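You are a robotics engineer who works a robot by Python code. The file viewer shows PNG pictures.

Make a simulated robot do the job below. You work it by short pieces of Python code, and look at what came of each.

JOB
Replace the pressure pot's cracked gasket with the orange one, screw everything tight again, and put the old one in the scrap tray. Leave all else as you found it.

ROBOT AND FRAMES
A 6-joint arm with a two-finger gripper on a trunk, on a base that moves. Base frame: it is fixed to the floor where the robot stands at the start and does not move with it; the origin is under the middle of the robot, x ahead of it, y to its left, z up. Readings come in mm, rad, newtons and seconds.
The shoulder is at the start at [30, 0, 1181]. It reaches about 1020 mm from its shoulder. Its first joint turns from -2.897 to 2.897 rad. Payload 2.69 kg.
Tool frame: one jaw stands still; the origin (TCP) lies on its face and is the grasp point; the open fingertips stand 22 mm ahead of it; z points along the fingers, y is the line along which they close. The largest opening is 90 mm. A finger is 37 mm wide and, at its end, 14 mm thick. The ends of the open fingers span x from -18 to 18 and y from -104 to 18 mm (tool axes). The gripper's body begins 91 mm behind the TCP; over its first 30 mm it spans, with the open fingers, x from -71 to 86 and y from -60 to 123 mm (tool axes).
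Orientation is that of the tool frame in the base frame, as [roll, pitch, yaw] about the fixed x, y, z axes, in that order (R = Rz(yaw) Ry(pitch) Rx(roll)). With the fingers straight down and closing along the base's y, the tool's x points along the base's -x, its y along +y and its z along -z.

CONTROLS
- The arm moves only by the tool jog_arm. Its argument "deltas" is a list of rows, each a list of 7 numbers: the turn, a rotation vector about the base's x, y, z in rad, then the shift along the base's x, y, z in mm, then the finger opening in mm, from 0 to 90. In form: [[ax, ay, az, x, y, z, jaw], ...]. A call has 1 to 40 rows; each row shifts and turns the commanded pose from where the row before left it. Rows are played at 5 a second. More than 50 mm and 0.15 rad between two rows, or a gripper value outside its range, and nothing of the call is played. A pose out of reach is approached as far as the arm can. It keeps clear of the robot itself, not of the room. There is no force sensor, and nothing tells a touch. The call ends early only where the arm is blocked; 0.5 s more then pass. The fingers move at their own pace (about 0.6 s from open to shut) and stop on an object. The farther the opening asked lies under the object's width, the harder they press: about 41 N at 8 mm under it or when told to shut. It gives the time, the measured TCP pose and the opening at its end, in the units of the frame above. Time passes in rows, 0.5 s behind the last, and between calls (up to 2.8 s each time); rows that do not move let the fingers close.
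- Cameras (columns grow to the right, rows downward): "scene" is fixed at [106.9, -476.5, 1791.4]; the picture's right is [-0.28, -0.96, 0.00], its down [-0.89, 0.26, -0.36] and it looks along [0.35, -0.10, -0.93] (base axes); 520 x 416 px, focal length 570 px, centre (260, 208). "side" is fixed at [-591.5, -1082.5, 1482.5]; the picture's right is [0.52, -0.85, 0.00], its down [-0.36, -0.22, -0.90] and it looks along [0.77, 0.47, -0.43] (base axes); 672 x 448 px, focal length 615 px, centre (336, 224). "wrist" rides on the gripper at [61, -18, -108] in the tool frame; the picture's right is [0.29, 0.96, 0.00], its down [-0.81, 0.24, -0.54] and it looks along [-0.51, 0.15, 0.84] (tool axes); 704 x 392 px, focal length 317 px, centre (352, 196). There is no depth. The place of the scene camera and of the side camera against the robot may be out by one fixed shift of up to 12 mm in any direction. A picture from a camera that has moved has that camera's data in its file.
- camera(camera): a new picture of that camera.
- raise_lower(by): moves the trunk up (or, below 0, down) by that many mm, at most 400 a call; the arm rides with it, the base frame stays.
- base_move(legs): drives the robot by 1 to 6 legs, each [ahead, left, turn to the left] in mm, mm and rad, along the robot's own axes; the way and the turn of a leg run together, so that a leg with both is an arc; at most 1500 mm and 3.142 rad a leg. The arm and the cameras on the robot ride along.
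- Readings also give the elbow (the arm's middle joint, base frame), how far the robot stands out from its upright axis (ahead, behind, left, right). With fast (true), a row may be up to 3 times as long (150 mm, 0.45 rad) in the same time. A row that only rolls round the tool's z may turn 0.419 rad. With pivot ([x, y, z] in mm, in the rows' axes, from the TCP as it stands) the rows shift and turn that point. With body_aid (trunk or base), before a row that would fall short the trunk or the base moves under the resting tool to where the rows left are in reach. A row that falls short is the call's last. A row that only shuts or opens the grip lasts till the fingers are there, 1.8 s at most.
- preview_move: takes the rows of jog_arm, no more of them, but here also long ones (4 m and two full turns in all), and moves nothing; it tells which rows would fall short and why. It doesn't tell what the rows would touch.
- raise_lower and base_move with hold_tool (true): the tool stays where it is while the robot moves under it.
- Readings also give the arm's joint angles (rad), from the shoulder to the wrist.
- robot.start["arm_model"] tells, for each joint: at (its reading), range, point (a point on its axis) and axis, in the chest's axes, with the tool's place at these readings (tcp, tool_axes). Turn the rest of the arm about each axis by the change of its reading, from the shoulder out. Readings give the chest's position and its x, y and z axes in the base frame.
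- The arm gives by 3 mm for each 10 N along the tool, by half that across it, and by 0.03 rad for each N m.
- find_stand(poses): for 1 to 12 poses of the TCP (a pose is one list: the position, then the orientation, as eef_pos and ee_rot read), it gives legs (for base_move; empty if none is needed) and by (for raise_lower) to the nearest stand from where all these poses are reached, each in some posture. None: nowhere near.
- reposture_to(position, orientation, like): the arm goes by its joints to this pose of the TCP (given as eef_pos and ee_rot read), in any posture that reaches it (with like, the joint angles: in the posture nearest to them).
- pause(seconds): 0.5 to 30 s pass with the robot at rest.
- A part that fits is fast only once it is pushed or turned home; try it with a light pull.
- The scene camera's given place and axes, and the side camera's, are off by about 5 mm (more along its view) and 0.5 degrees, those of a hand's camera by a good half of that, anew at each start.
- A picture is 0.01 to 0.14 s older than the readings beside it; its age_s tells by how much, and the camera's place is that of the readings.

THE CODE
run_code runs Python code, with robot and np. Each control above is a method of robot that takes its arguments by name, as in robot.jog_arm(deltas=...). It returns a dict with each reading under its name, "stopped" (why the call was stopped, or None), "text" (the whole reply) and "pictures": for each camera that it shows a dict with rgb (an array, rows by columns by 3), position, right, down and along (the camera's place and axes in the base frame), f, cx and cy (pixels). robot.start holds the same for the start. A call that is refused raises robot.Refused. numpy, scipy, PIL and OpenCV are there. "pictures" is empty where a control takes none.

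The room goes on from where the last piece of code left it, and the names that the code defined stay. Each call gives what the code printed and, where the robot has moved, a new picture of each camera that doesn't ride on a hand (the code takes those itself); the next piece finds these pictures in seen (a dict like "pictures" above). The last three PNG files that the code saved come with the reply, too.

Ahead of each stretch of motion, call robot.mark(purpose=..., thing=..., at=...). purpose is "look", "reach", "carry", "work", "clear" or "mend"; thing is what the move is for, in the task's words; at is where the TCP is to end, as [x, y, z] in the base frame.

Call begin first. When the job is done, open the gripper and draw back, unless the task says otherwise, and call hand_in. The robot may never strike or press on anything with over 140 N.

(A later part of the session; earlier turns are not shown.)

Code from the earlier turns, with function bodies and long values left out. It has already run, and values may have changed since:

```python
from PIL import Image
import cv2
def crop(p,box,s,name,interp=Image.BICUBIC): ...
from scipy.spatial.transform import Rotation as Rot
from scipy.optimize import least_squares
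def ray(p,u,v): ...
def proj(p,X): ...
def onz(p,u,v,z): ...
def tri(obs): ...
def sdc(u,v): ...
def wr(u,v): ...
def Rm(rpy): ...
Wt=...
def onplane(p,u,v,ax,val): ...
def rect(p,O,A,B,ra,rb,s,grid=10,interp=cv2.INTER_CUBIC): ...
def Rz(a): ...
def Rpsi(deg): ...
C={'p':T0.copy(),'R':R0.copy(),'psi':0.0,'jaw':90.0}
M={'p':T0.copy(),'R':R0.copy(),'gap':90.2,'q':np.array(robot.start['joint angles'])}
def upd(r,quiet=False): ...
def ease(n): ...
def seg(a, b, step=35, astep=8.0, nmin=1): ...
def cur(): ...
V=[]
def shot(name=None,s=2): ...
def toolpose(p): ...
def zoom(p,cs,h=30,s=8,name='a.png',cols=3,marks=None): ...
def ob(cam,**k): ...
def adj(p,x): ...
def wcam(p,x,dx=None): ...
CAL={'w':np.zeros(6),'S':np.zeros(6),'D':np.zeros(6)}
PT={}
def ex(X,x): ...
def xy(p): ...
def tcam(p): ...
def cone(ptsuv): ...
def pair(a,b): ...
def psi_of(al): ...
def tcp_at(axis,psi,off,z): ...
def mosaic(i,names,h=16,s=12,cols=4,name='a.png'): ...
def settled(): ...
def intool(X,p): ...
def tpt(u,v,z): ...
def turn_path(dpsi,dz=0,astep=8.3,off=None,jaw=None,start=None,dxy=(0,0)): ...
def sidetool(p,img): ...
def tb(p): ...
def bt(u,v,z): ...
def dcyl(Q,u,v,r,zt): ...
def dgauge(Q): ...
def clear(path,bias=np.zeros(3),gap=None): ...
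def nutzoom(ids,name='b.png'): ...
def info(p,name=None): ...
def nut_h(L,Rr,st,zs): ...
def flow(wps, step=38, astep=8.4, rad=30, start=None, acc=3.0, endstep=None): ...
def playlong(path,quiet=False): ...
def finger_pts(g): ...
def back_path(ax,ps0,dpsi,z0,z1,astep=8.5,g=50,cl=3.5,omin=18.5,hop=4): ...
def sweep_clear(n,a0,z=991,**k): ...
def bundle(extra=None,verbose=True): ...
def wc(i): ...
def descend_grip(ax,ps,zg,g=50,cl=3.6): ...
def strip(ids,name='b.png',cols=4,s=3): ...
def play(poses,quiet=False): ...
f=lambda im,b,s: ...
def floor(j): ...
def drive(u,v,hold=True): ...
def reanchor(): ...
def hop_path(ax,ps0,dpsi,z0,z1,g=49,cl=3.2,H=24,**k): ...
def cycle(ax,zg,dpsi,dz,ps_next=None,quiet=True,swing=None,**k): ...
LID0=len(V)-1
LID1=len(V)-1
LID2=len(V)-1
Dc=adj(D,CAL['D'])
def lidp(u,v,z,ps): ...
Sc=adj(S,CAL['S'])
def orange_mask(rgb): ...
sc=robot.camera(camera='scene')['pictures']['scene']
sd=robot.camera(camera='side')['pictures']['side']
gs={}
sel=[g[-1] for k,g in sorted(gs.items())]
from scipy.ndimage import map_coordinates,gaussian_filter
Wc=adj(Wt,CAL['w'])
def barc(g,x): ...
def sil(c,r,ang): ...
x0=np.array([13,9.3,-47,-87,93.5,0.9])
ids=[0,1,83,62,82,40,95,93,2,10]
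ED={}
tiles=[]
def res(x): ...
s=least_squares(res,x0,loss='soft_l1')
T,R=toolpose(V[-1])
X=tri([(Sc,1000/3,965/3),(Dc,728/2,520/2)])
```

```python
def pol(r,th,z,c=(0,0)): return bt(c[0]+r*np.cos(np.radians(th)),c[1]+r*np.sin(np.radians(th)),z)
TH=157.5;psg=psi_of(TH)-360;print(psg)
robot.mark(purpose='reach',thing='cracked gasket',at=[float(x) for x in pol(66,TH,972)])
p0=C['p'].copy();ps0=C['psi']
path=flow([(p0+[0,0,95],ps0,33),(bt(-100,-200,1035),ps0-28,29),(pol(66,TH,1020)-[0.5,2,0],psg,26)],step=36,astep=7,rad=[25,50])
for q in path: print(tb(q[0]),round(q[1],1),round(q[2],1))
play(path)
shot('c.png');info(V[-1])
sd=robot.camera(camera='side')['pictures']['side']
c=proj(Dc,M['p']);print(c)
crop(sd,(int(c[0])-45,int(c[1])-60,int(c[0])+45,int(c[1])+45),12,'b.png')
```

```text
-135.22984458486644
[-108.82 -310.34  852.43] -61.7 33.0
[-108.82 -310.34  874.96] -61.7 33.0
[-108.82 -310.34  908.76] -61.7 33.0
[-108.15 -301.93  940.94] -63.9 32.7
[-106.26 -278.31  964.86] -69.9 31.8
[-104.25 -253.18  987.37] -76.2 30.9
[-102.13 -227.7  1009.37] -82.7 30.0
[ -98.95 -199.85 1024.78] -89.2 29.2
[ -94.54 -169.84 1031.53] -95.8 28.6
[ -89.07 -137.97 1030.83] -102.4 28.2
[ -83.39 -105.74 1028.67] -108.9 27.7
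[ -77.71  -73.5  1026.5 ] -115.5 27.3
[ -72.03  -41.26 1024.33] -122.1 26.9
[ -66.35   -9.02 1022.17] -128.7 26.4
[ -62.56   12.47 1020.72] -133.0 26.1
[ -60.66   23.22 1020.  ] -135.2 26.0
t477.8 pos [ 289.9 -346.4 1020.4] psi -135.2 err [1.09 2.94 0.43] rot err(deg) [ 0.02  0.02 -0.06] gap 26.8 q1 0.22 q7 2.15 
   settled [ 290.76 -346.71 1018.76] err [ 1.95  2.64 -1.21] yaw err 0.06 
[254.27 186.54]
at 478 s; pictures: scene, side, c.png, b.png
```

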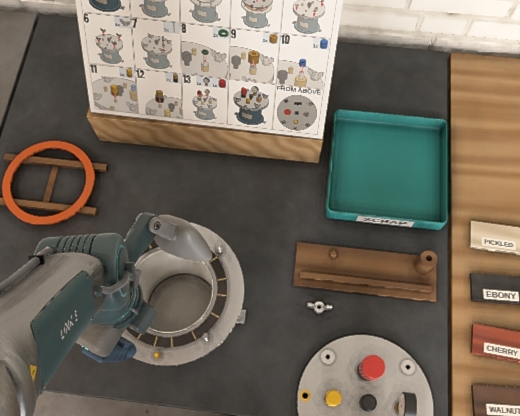

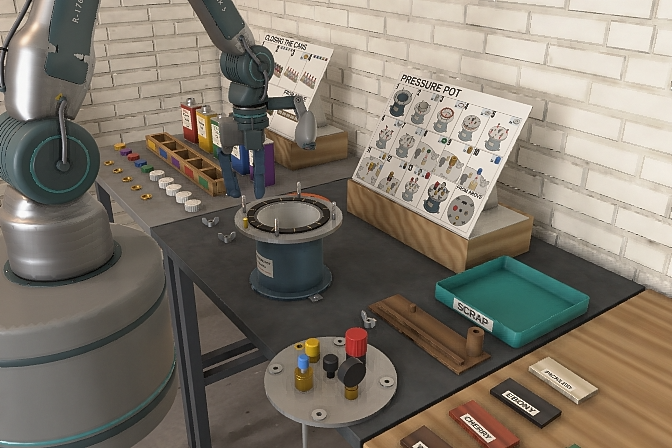

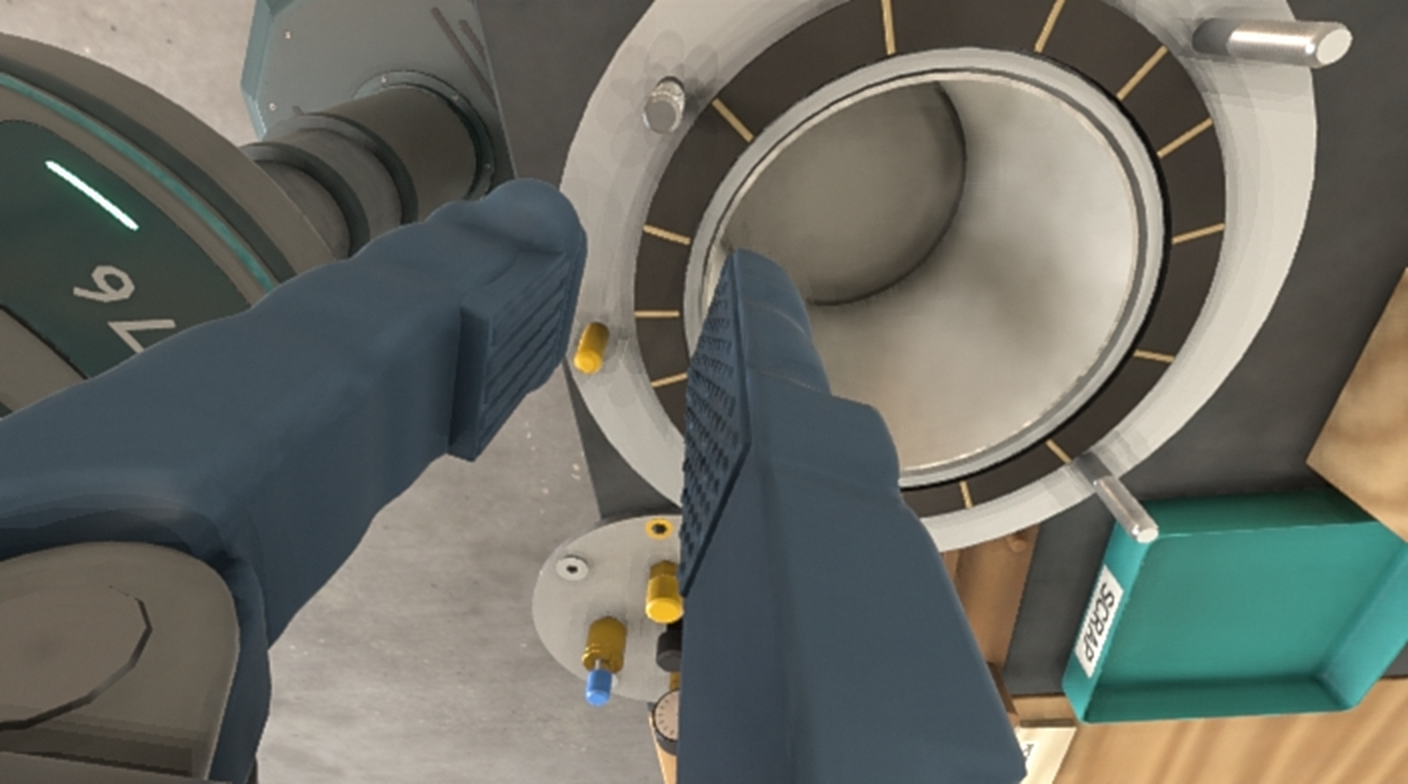

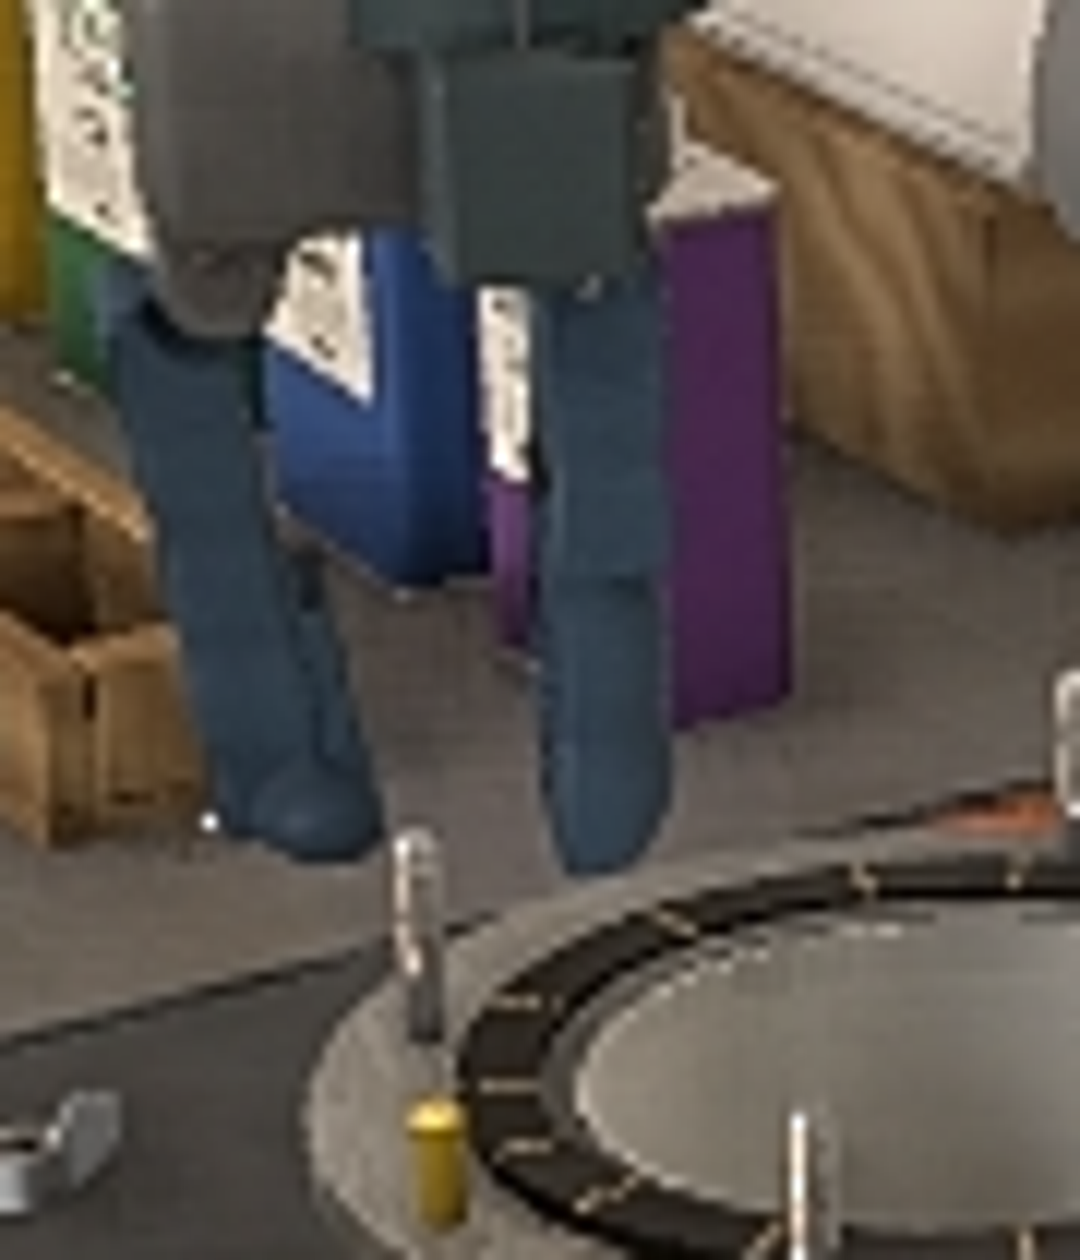

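```python
T,R=toolpose(V[-1]);G0=len(V)-1
Dn=dict(Dc);Dn['rgb']=sd['rgb'];SD_G=sd
print('side cam in tool',R.T@(Dc['position']-T))
im=rect(Dn,T+R@[-10,0,0],R[:,1],R[:,2],(-75,40),(-60,40),12)
Image.fromarray(im).save('a.png')
w=wc(G0)
im=rect(w,bt(0,0,955),bt(0,-1,0)-bt(0,0,0),bt(-1,0,0)-bt(0,0,0),(-120,120),(-120,120),6)
Image.fromarray(im).save('b.png')
crop(V[-1],(440,10,660,200),7,'c.png')
mosaic(G0,['sFL','sBL','sBR','pin'],name='d.png')
```

```text
side cam in tool [-1143.73  -100.83  -459.32]
{'sFL': array([328.66,  56.38]), 'sBL': array([667.11,  20.79]), 'sBR': array([573.39, 267.36]), 'pin': array([291.96, 182.55])}
at 478 s; pictures: b.png, c.png, d.png
```

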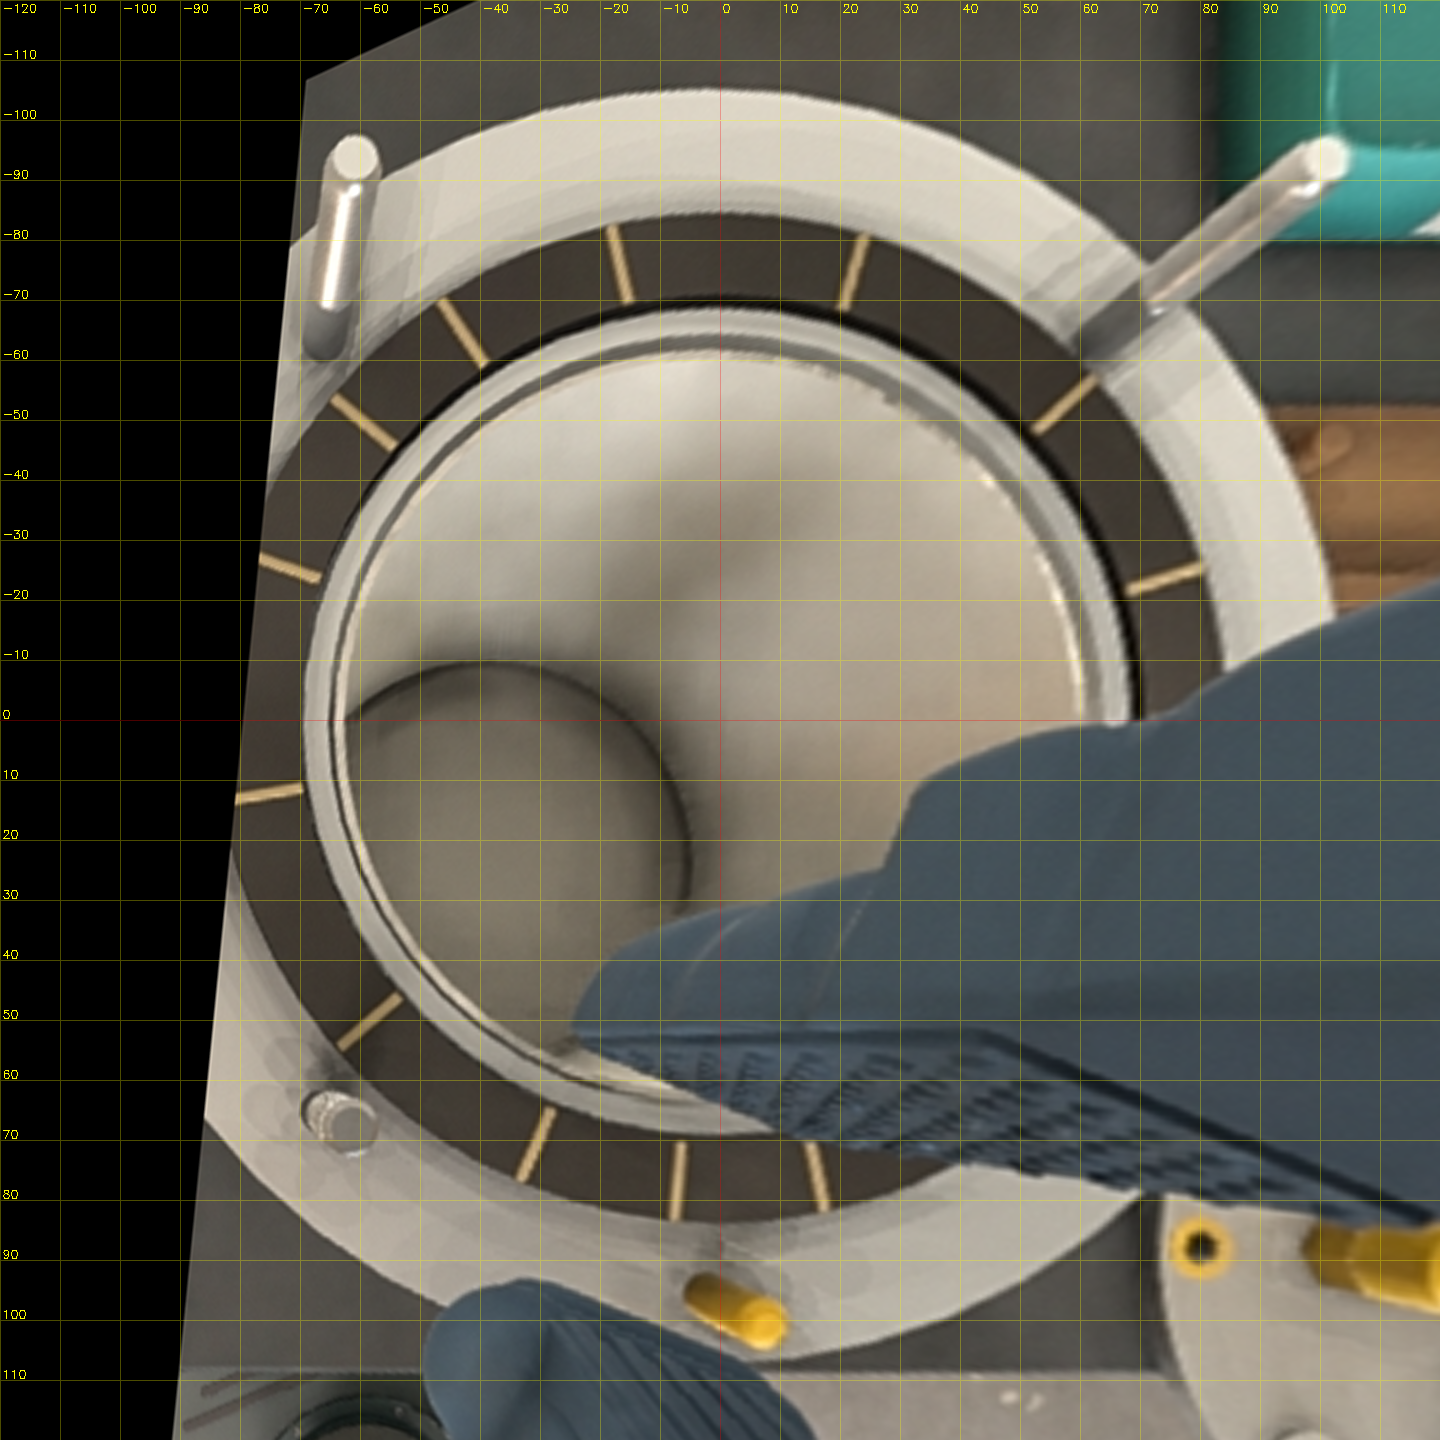

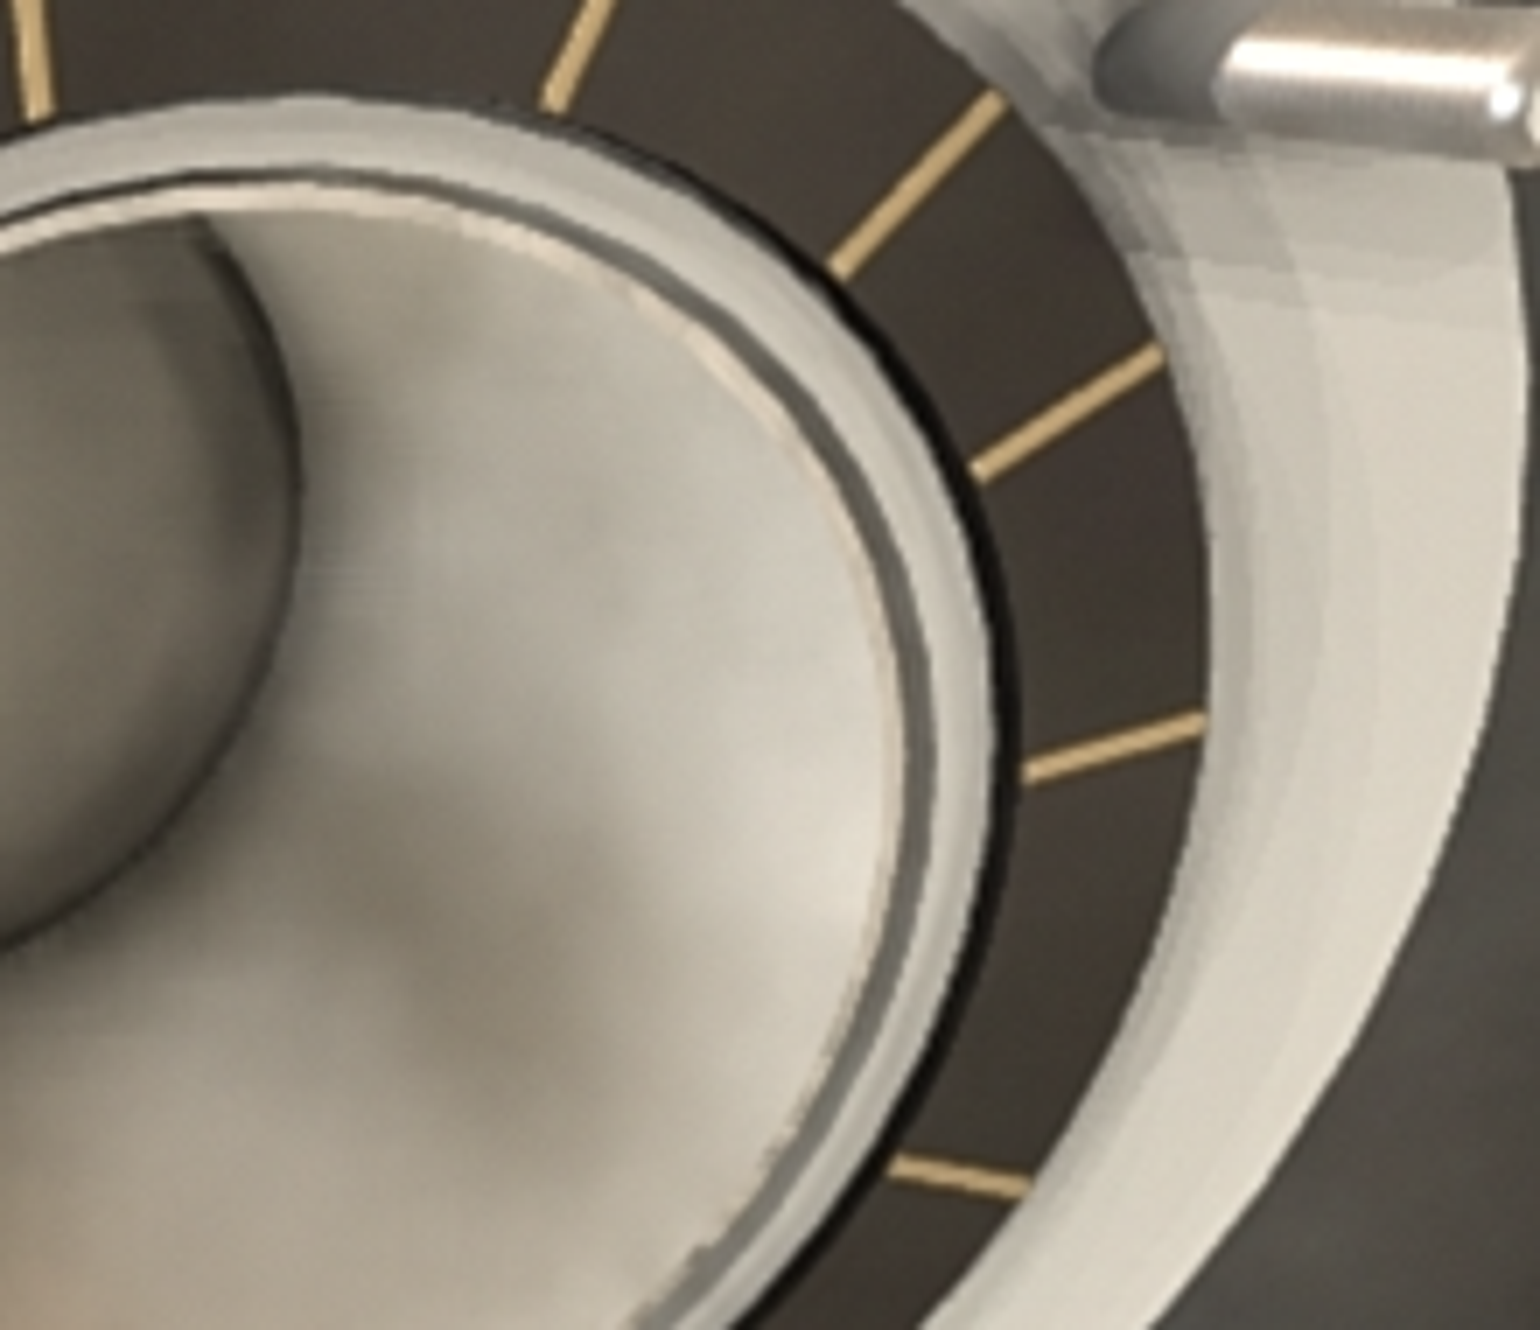

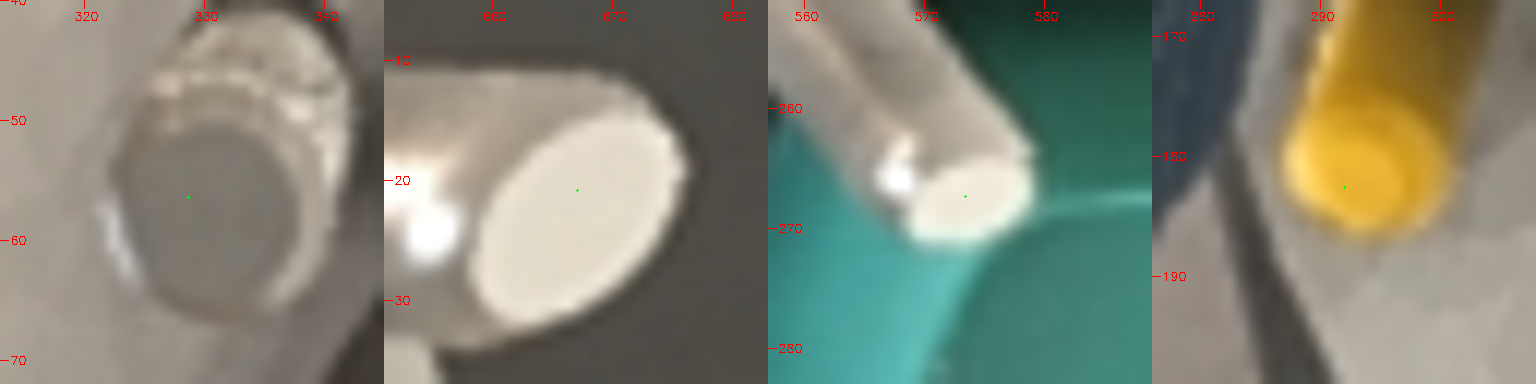

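View a.png

```text
The path a.png is not an absolute path, it should start with `/`. Maybe you meant /a.png?
```

```python
im=rect(Dn,T+R@[-10,0,0],R[:,1],R[:,2],(-75,40),(-50,40),12)
Image.fromarray(im).save('a.png')
# polar unwrap of the rim on the plane z=955
def unwrap(cam,z,c=(0,0),r0=55,r1=115,th0=-100,th1=200):
    rr=np.arange(r0,r1,0.1);th=np.radians(np.arange(th0,th1,0.2))
    TT,RR=np.meshgrid(th,rr)
    X=bt(0,0,z)+(c[0]+RR*np.cos(TT))[...,None]*(bt(1,0,0)-bt(0,0,0))+(c[1]+RR*np.sin(TT))[...,None]*(bt(0,1,0)-bt(0,0,0))
    uv=proj(cam,X).astype(np.float32)-0.5
    im=np.ascontiguousarray(cv2.remap(cam['rgb'],uv[...,0],uv[...,1],cv2.INTER_CUBIC))
    for r in range(r0,r1,5):
        y=int((r-r0)*10);cv2.line(im,(0,y),(12,y),(255,0,0),1);cv2.putText(im,str(r),(14,y+4),0,0.4,(255,0,0),1)
        for x in range(0,im.shape[1],50): im[y,x:x+4]=(255,0,0)
    for t in range(th0,th1,20): cv2.putText(im,str(t),(int((t-th0)*5),im.shape[0]-5),0,0.4,(0,0,255),1)
    return im
Image.fromarray(unwrap(w,955)).save('b.png');print(tb(w['position']))
```

```text
[ -54.47   86.63 1127.43]
at 478 s; pictures: a.png, b.png
```

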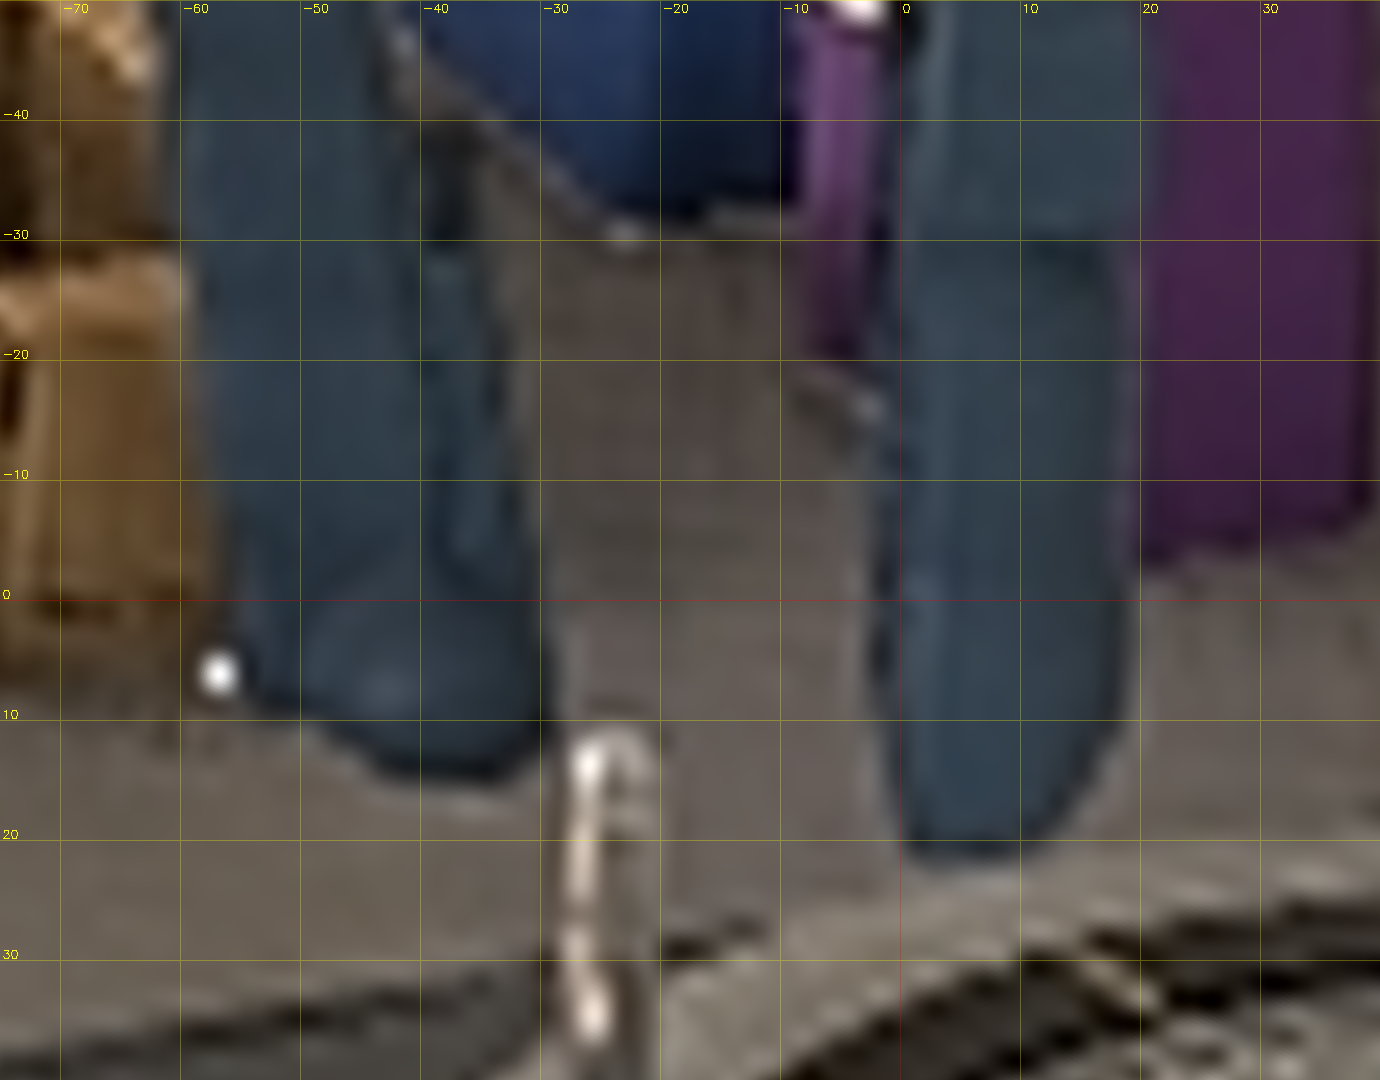

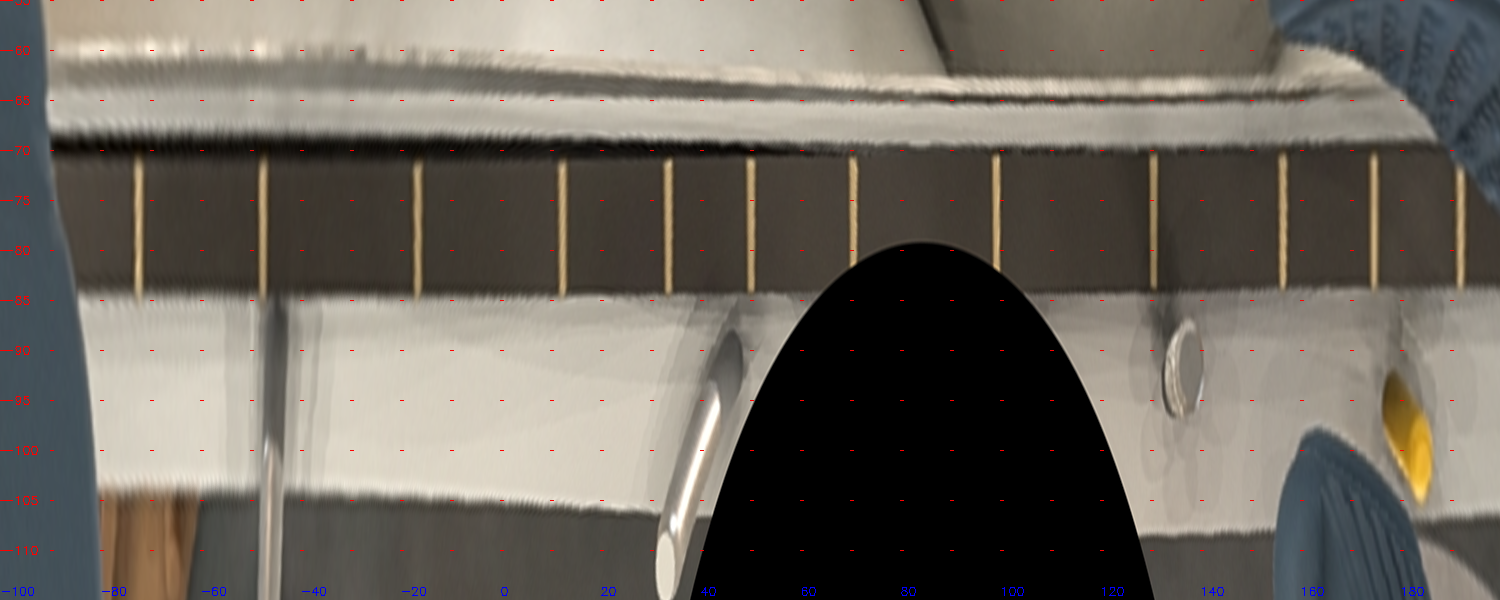

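```python
def Rt(psi,phi): return Rpsi(psi)@Rot.from_euler('x',-np.radians(phi)).as_matrix()
FT=np.array([0,0,21.])
def fpose(F,psi,phi,jaw):
    R_=Rt(psi,phi);return (np.asarray(F,float)-R_@FT,psi,jaw,R_)
def prev(poses):
    rows=[];p=C['p'].copy();R=C['R'].copy()
    for ps in poses:
        Rn=ps[3] if len(ps)>3 else Rpsi(ps[1])
        rows.append([*map(float,Rot.from_matrix(Rn@R.T).as_rotvec()),*map(float,ps[0]-p),float(ps[2])]);p=ps[0];R=Rn
    print(robot.preview_move(deltas=rows)['text'])
for al in(180,160,140):
    ps=psi_of(al)-360
    print(al,ps)
    prev([fpose(bt(80,0,951),psi_of(180)-360,25,12),fpose(bt(80,0,1010),psi_of(180)-360,25,12),fpose(pol(-88,al,900,(303,-336)),ps,25,12),fpose(pol(-88,al,803,(303,-336)),ps,25,12)])
```

```text
180 -112.72984458486644
would fall short: row 1, 4 (row 1: joint 6 at its end (1 is at the shoulder); short by 6.0 mm and 0.035 rad; the last pose is in reach with the trunk moved by -50.0 mm; with body_aid the robot looks for a place from which the rows are in reach)
160 -132.72984458486644
would fall short: row 1, 4 (row 1: joint 6 at its end (1 is at the shoulder); short by 6.0 mm and 0.035 rad; the last pose is in reach with the trunk moved by -50.0 mm; with body_aid the robot looks for a place from which the rows are in reach)
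140 -152.72984458486644
would fall short: row 1, 4 (row 1: joint 6 at its end (1 is at the shoulder); short by 6.0 mm and 0.035 rad; the last pose is in reach with the trunk moved by -50.0 mm; with body_aid the robot looks for a place from which the rows are in reach)
at 478 s; pictures: scene, side
```

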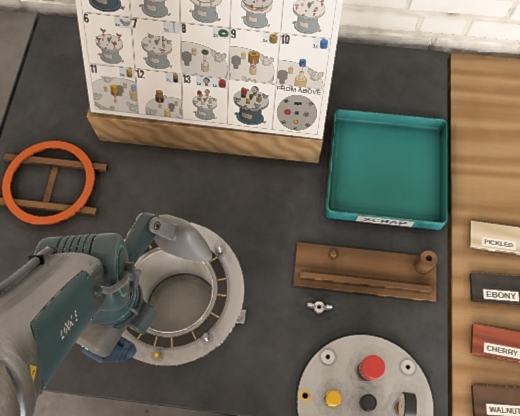

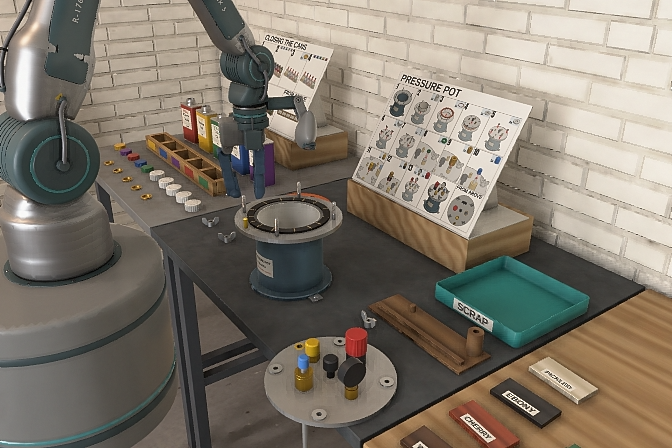

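```python
AM=robot.start['arm_model'];print(AM);print(M['r']['text'])
```

```text
{'at': [1.4652, 0.25342, 0.0, 2.05827, -0.00017, 0.82903, -1.46503], 'range': [[-2.86234, 2.86234], [-1.46608, 2.05949], [0.0, 0.0], [0.03491, 2.56563], [-2.86234, 2.86234], [-2.00713, 2.00713], [-3.00197, 3.00197]], 'point': [[29.4, 2.1, -172.4], [29.3, 2.4, 0.7], [32.4, -27.7, 118.5], [43.8, -136.0, 383.7], [56.0, -250.6, 332.3], [75.9, -437.7, 160.8], [75.9, -437.9, 90.8]], 'axis': [[0.0006, -0.002, -1.0], [0.9944, 0.1054, 0.0004], [0.0, 0.0, 0.0], [0.9944, 0.1054, 0.0004], [0.0782, -0.7351, -0.6734], [0.9944, 0.1056, 0.0002], [0.0005, -0.0029, -1.0]], 'slides': [False, False, False, False, False, False, False], 'tcp': [76.0, -438.4, -77.2], 'tool_axes': [[-1.0, 0.0, -0.0005], [0.0, 1.0, -0.0029], [0.0005, -0.0029, -1.0]]}
clock: 477.8
eef_pos: [289.9, -346.4, 1020.4]
ee_rot: [-3.141, 0.0, 0.78]
finger_gap: 26.8
joint angles: [0.222, 0.293, 0.0, 2.297, 0.002, 0.552, 2.145]
elbow: [63.1, -298.7, 1557.5]
joints allow a turn about the tool's z of: [0.873, -5.061]
trunk travel left (down, up): [-250.0, 290.0]
robot x, y, heading: [-116.6, -263.2, 0.006]
stands out: [511.0, 270.0, 270.0, 270.0]
chest position: [-115.3, -264.6, 1180.2]
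chest axes: [[1.0, 0.0077, -0.0023], [-0.0077, 1.0, 0.0005], [0.0023, -0.0005, 1.0]]
at 478 s; pictures: none, as the robot has not moved
```

```python
def fflow(wps,start,step=36,astep=7.5,rad=25,acc=3.0,endstep=None,tstep=6):
    # waypoints (F,psi,phi,jaw) of the fixed finger tip; smooth, with lean
    A=np.array([np.r_[w[0],w[1],w[2],w[3]] for w in [start]+list(wps)],float)
    pts=[A[0]]
    for k in range(1,len(A)-1):
        l0=np.linalg.norm((A[k]-A[k-1])[:3]);l1=np.linalg.norm((A[k+1]-A[k])[:3])
        rr=rad[k-1] if hasattr(rad,'__len__') else rad
        a=A[k]+(A[k-1]-A[k])*min(0.5,rr/max(l0,1e-6));b=A[k]+(A[k+1]-A[k])*min(0.5,rr/max(l1,1e-6))
        pts+=[(1-t)**2*a+2*t*(1-t)*A[k]+t*t*b for t in np.linspace(0,1,12)]
    pts.append(A[-1]);pts=np.array(pts)
    d=np.diff(pts,axis=0);c=np.maximum(np.linalg.norm(d[:,:3],axis=1)/step,np.hypot(d[:,3]/astep,d[:,4]/tstep))+1e-6
    L=np.r_[0,np.cumsum(c)];n=2
    while True:
        k=np.arange(n);v=np.minimum(1,np.minimum((k+1)/acc,(n-k)/(endstep or acc)))
        if v.sum()>=L[-1]:break
        n+=1
    s=np.cumsum(v)/v.sum()*L[-1]
    Q=np.stack([np.interp(s,L,pts[:,j]) for j in range(6)],1)
    return [fpose(q[:3],q[3],q[4],q[5]) for q in Q]
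def fcur():
    phi=np.degrees(np.arcsin(C['R'][2,1]));return (C['p']+C['R']@FT,C['psi'],phi,C['jaw'])
def showp(path):
    for q in path:
        R_=q[3] if len(q)>3 else Rpsi(q[1]);print(tb(q[0]+R_@FT),round(q[1],1),round(np.degrees(np.arcsin(R_[2,1])),1),round(q[2],1))
TN=-75;psn=psi_of(TN+180)-360;B_=np.array([1.2,2.2,-0.8])
robot.mark(purpose='reach',thing='cracked gasket',at=[float(x) for x in pol(86,TN,972)])
path=fflow([(pol(89,TN,985)-B_,psn,-2,26),(pol(89,TN,961)-B_,psn,-2,26)],fcur(),step=26,rad=15,endstep=4)
showp(path);prev(path)
play(path)
shot('c.png');info(V[-1]);G1=len(V)-1
mosaic(G1,['sFR','sBL','sBR','pin'],name='b.png')
Image.fromarray(unwrap(wc(G1),955,th0=-180,th1=120)).save('a.png')
```

```text
[-57.06  18.38 998.4 ] -137.5 -0.1 26.0
[-49.89   8.78 997.27] -142.0 -0.3 26.0
[-39.13  -5.61 995.57] -148.8 -0.5 26.0
[-28.38 -20.01 993.87] -155.5 -0.8 26.0
[-17.62 -34.4  992.18] -162.3 -1.0 26.0
[ -6.86 -48.8  990.48] -169.1 -1.3 26.0
[  3.89 -63.19 988.78] -175.8 -1.5 26.0
[ 14.65 -77.59 987.03] -182.6 -1.8 26.0
[ 22.17 -87.65 979.29] -187.3 -2.0 26.0
[ 22.78 -88.46 967.67] -187.7 -2.0 26.0
[ 22.78 -88.46 961.8 ] -187.7 -2.0 26.0
every row is in reach
t480.4 pos [ 322.8 -484.5  982.3] psi -187.7 err [ 0.29  0.74 -0.47] rot err(deg) [ 0.4   0.04 -0.06] gap 26.8 q1 0.52 q7 2.71 
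   settled [ 323.06 -485.53  980.42] err [ 0.55 -0.29 -2.35] yaw err 0.07 
{'sFR': array([216.51, 297.15]), 'sBL': array([-216.63, -364.86]), 'sBR': array([365.41,  44.4 ]), 'pin': array([ 90.37, 256.59])}
at 480 s; pictures: scene, side, c.png, b.png, a.png
```

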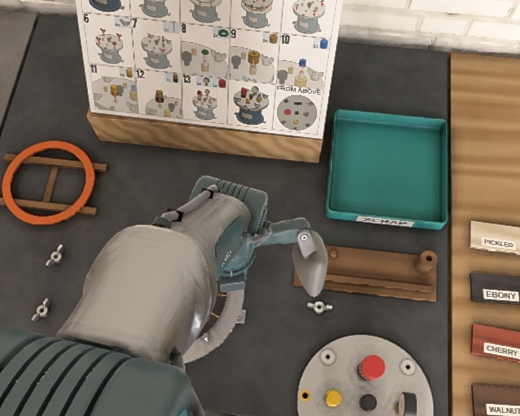

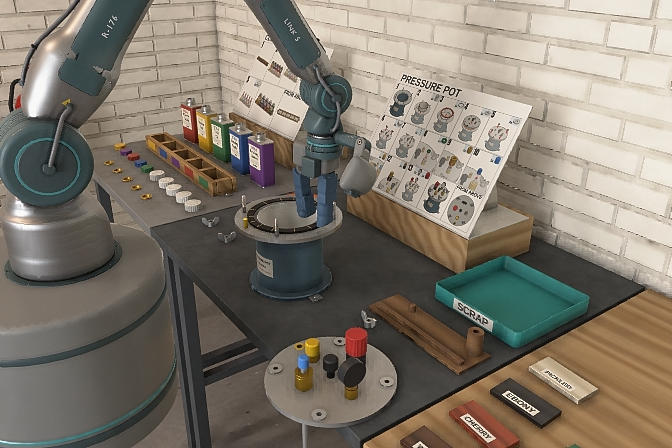

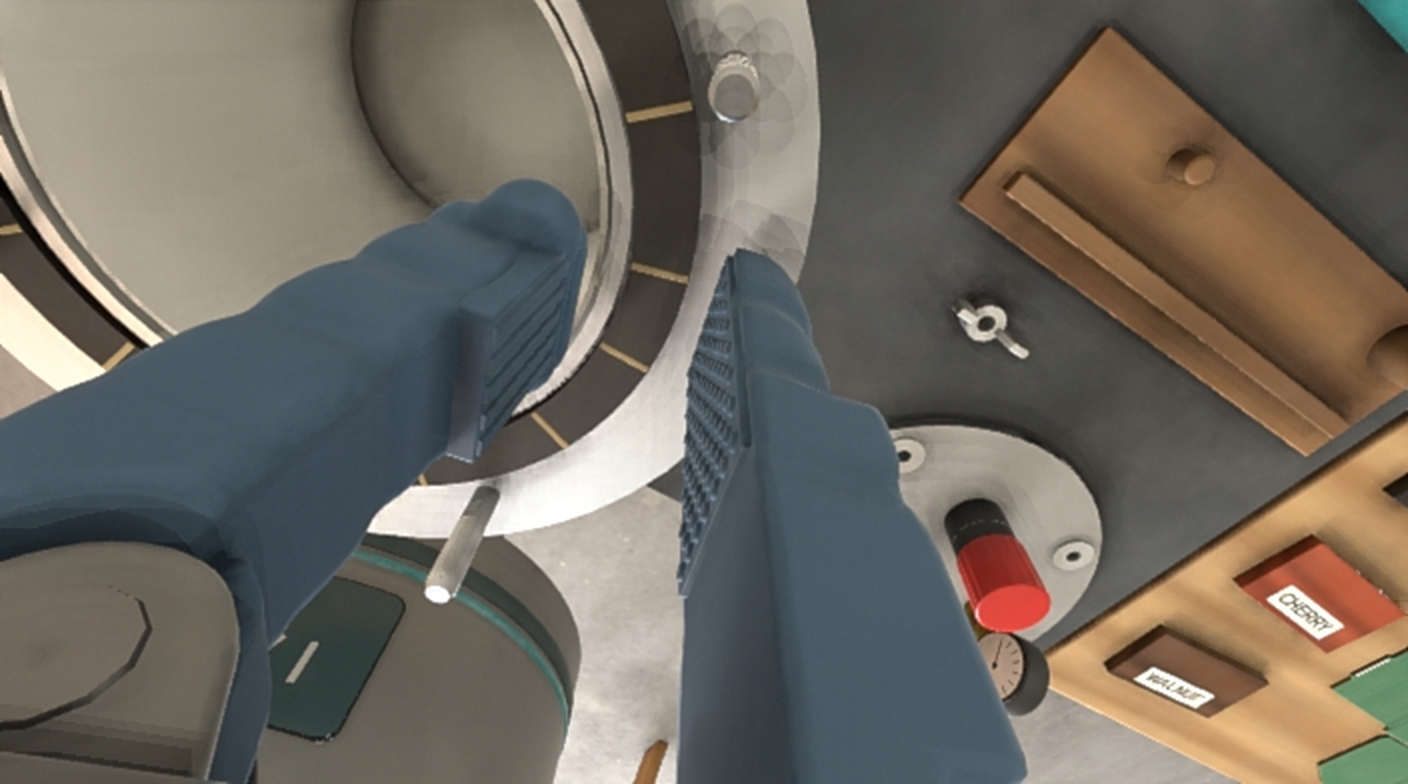

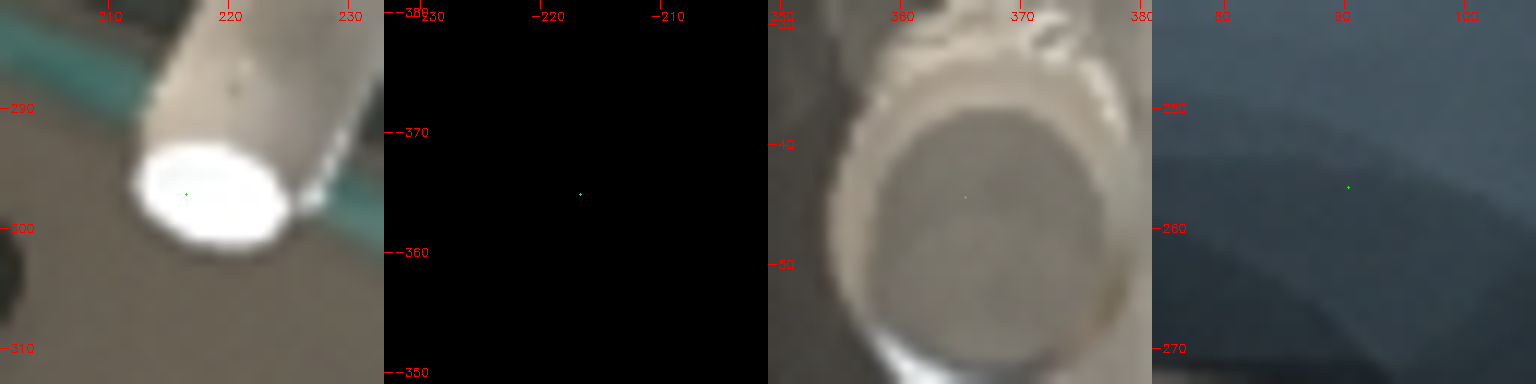

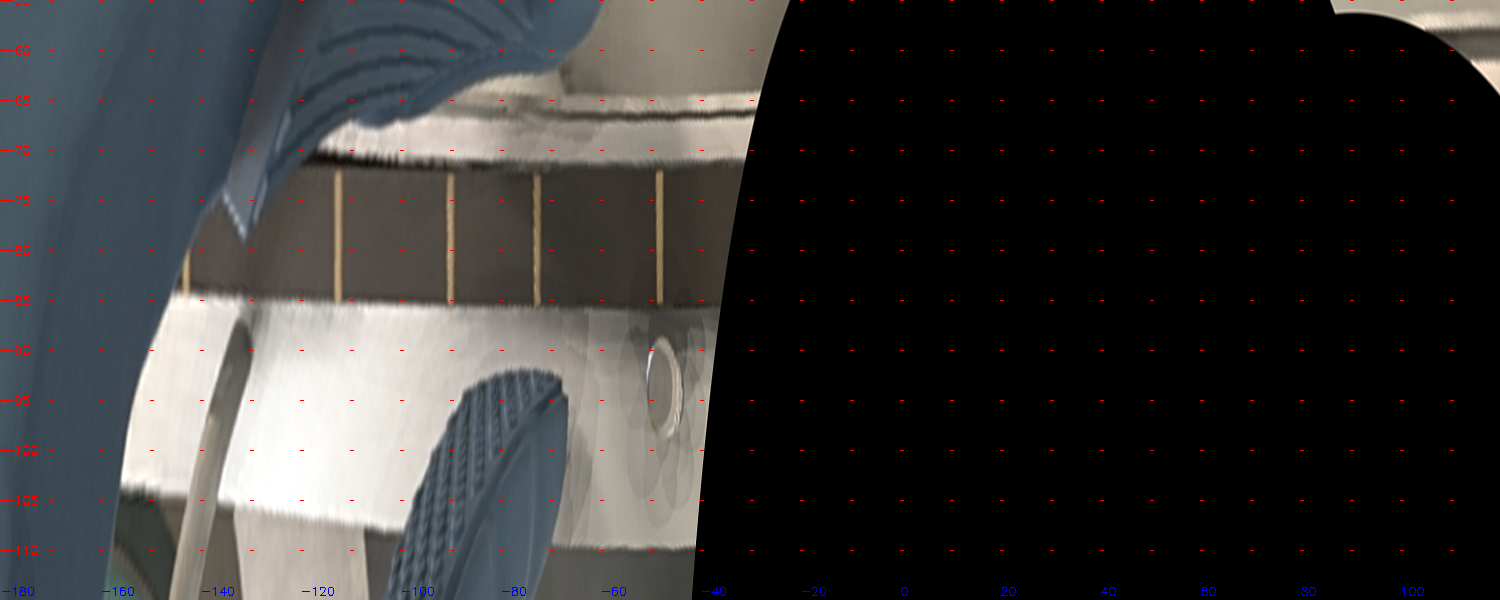

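```python
def circ(r,z,th,c=(0,0)): return np.array([pol(r,t,z,c) for t in th])
def edges(i,r,z,ths,sign,c=(0,0),wid=2.5,chan=None,cam=None,minc=12):
    cam=cam or wc(i);im=cam['rgb'].astype(float);g=im.mean(2) if chan is None else chan(im);out=[]
    for t in ths:
        rr=np.arange(r-wid,r+wid,0.05);Q=proj(cam,np.array([pol(x,t,z,c) for x in rr]))
        if Q[:,0].min()<2 or Q[:,0].max()>702 or Q[:,1].min()<2 or Q[:,1].max()>390: continue
        col=np.stack([map_coordinates(im[...,k],[Q[:,1]-.5,Q[:,0]-.5],order=1) for k in range(3)],1)
        if ((col[:,2]-col[:,0])>12).any(): continue
        v=gaussian_filter(map_coordinates(g,[Q[:,1]-.5,Q[:,0]-.5],order=1),4);d=np.gradient(v)*sign
        k=np.argmax(d)
        if 8<k<len(rr)-8 and d[k]*20>minc: out.append(Q[k])
    return np.array(out)
ths=np.arange(-180,180,4)
E={}
E[G0]=dict(go=edges(G0,84.2,955,[t for t in ths if min(abs((t-a+180)%360-180) for a in(45,-45,135))>8],1),fl=edges(G0,108.6,950.7,[t for t in ths if min(abs((t-a+180)%360-180) for a in(40,-45))>10],-1),pts={'sFL':(330.6,58.3),'sBL':(667.0,23.2),'sBR':(573.7,267.7)})
E[G1]=dict(go=edges(G1,85,955,[t for t in ths if min(abs((t-a+180)%360-180) for a in(-45,-135))>8],1,wid=3.5),fl=edges(G1,109,950.7,[t for t in ths if abs(t+139)>6],-1,wid=3.5),pts={'sFR':(218.8,297.2),'sBR':(367.3,47.5)})
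def rad_on(cam,P,z): return np.array([tb(onz(cam,u,v,z))[:2] for u,v in P])
def res(x):
    o=[]
    for j,i in enumerate((G0,G1)):
        cam=adj(wc(i),x[8+6*j:14+6*j])
        o+=list((np.linalg.norm(rad_on(cam,E[i]['go'],x[1])-x[4:6],axis=1)-x[0])/0.25)
        o+=list((np.linalg.norm(rad_on(cam,E[i]['fl'],x[3])-x[6:8],axis=1)-x[2])/0.25)
        for n,p in E[i]['pts'].items(): o+=list((proj(cam,PT[n])-p)/0.4)
        o+=list(x[8+6*j:14+6*j]/np.r_[[0.9]*3,[0.003]*3])
    return np.array(o+list(x[6:8]/0.3))
s=least_squares(res,np.r_[84,955,108.6,950.7,np.zeros(16)],loss='soft_l1')
np.set_printoptions(precision=3,suppress=True)
print([(len(E[i]['go']),len(E[i]['fl'])) for i in E]);print(s.x);print(np.sqrt(np.diag(np.linalg.inv(s.jac.T@s.jac))),np.sqrt((s.fun**2).mean()))
np.set_printoptions(precision=2,suppress=True)
dx=s.x[14:20];T,R=toolpose(V[G1]);cam=wc(G1)
Ft=cam['position']+dx[:3]+Rot.from_rotvec(dx[3:]).as_matrix()@(T+R@FT-cam['position'])
print('true tip',tb(Ft),np.hypot(*tb(Ft)[:2]),'cmd',tb(fcur()[0]),'bias',Ft-fcur()[0])
crop(V[G1],(290,90,420,220),9,'a.png')
```

```text
[(49, 38), (23, 19)]
[ 85.038 953.906 109.884 949.37    0.087   0.13    0.028   0.02   -0.082   0.79    0.744   0.002   0.001   0.      0.719   0.56    0.731   0.002
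  -0.001  -0.   ]
[0.108 0.235 0.163 0.287 0.12  0.113 0.14  0.143 0.291 0.213 0.235 0.001 0.001 0.001 0.241 0.222 0.463 0.002 0.002 0.001] 0.8569427874033815
true tip [ 23.74 -87.41 960.11] 90.57271668674755 cmd [ 22.75 -88.44 961.78] bias [ 1.31  0.57 -1.67]
at 480 s; pictures: a.png
```

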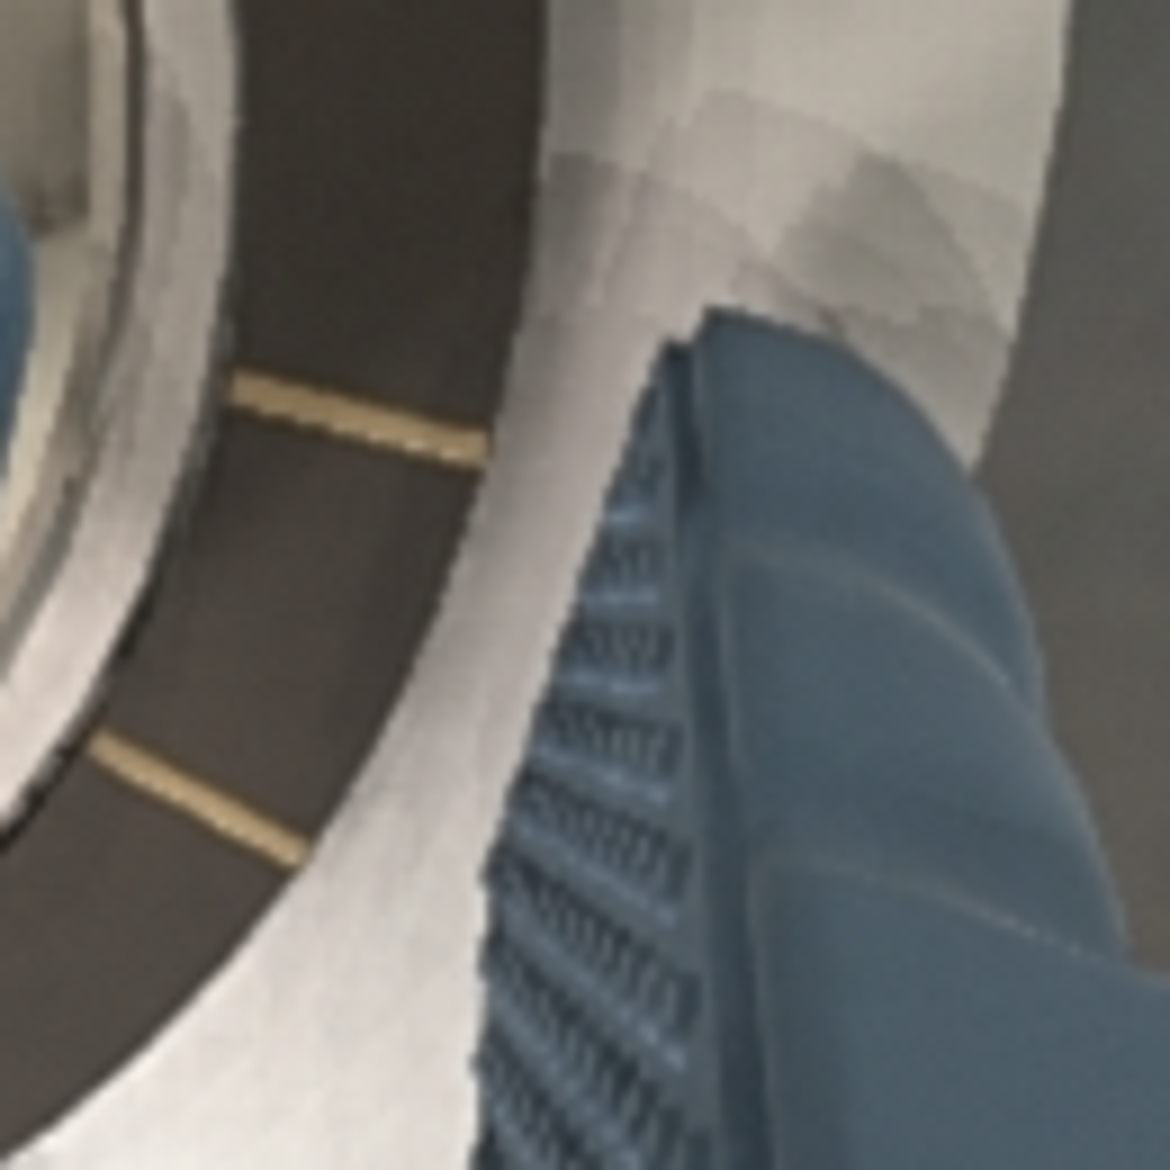

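```python
ZF=949.4;ZG=953.9;B_=np.array([1.31,0.57,-1.67])
def npose(r,z,dv=0): return fpose(pol(r,TN,z)+(bt(0,dv,0)-bt(0,0,0))-B_,psn,-2,26)
robot.mark(purpose='work',thing='cracked gasket',at=[float(x) for x in pol(78,TN,979)])
play([npose(89.5,956),npose(88.3,951.5),npose(87.3,949.3),npose(85.5,949.2),npose(83.8,949.2),npose(83,949.3)])
shot('c.png');info(V[-1])
crop(V[-1],(290,40,420,220),7,'a.png')
Image.fromarray(unwrap(wc(-1),ZG,th0=-180,th1=120)).save('b.png')
```

```text
t481.9 pos [ 324.1 -477.   971.9] psi -187.7 err [ 0.89  0.74 -0.07] rot err(deg) [ 0.22  0.01 -0.06] gap 26.8 q1 0.50 q7 2.72 
   settled [ 325.44 -478.84  970.75] err [ 2.23 -1.1  -1.21] yaw err 0.18
at 482 s; pictures: scene, side, c.png, a.png, b.png
```

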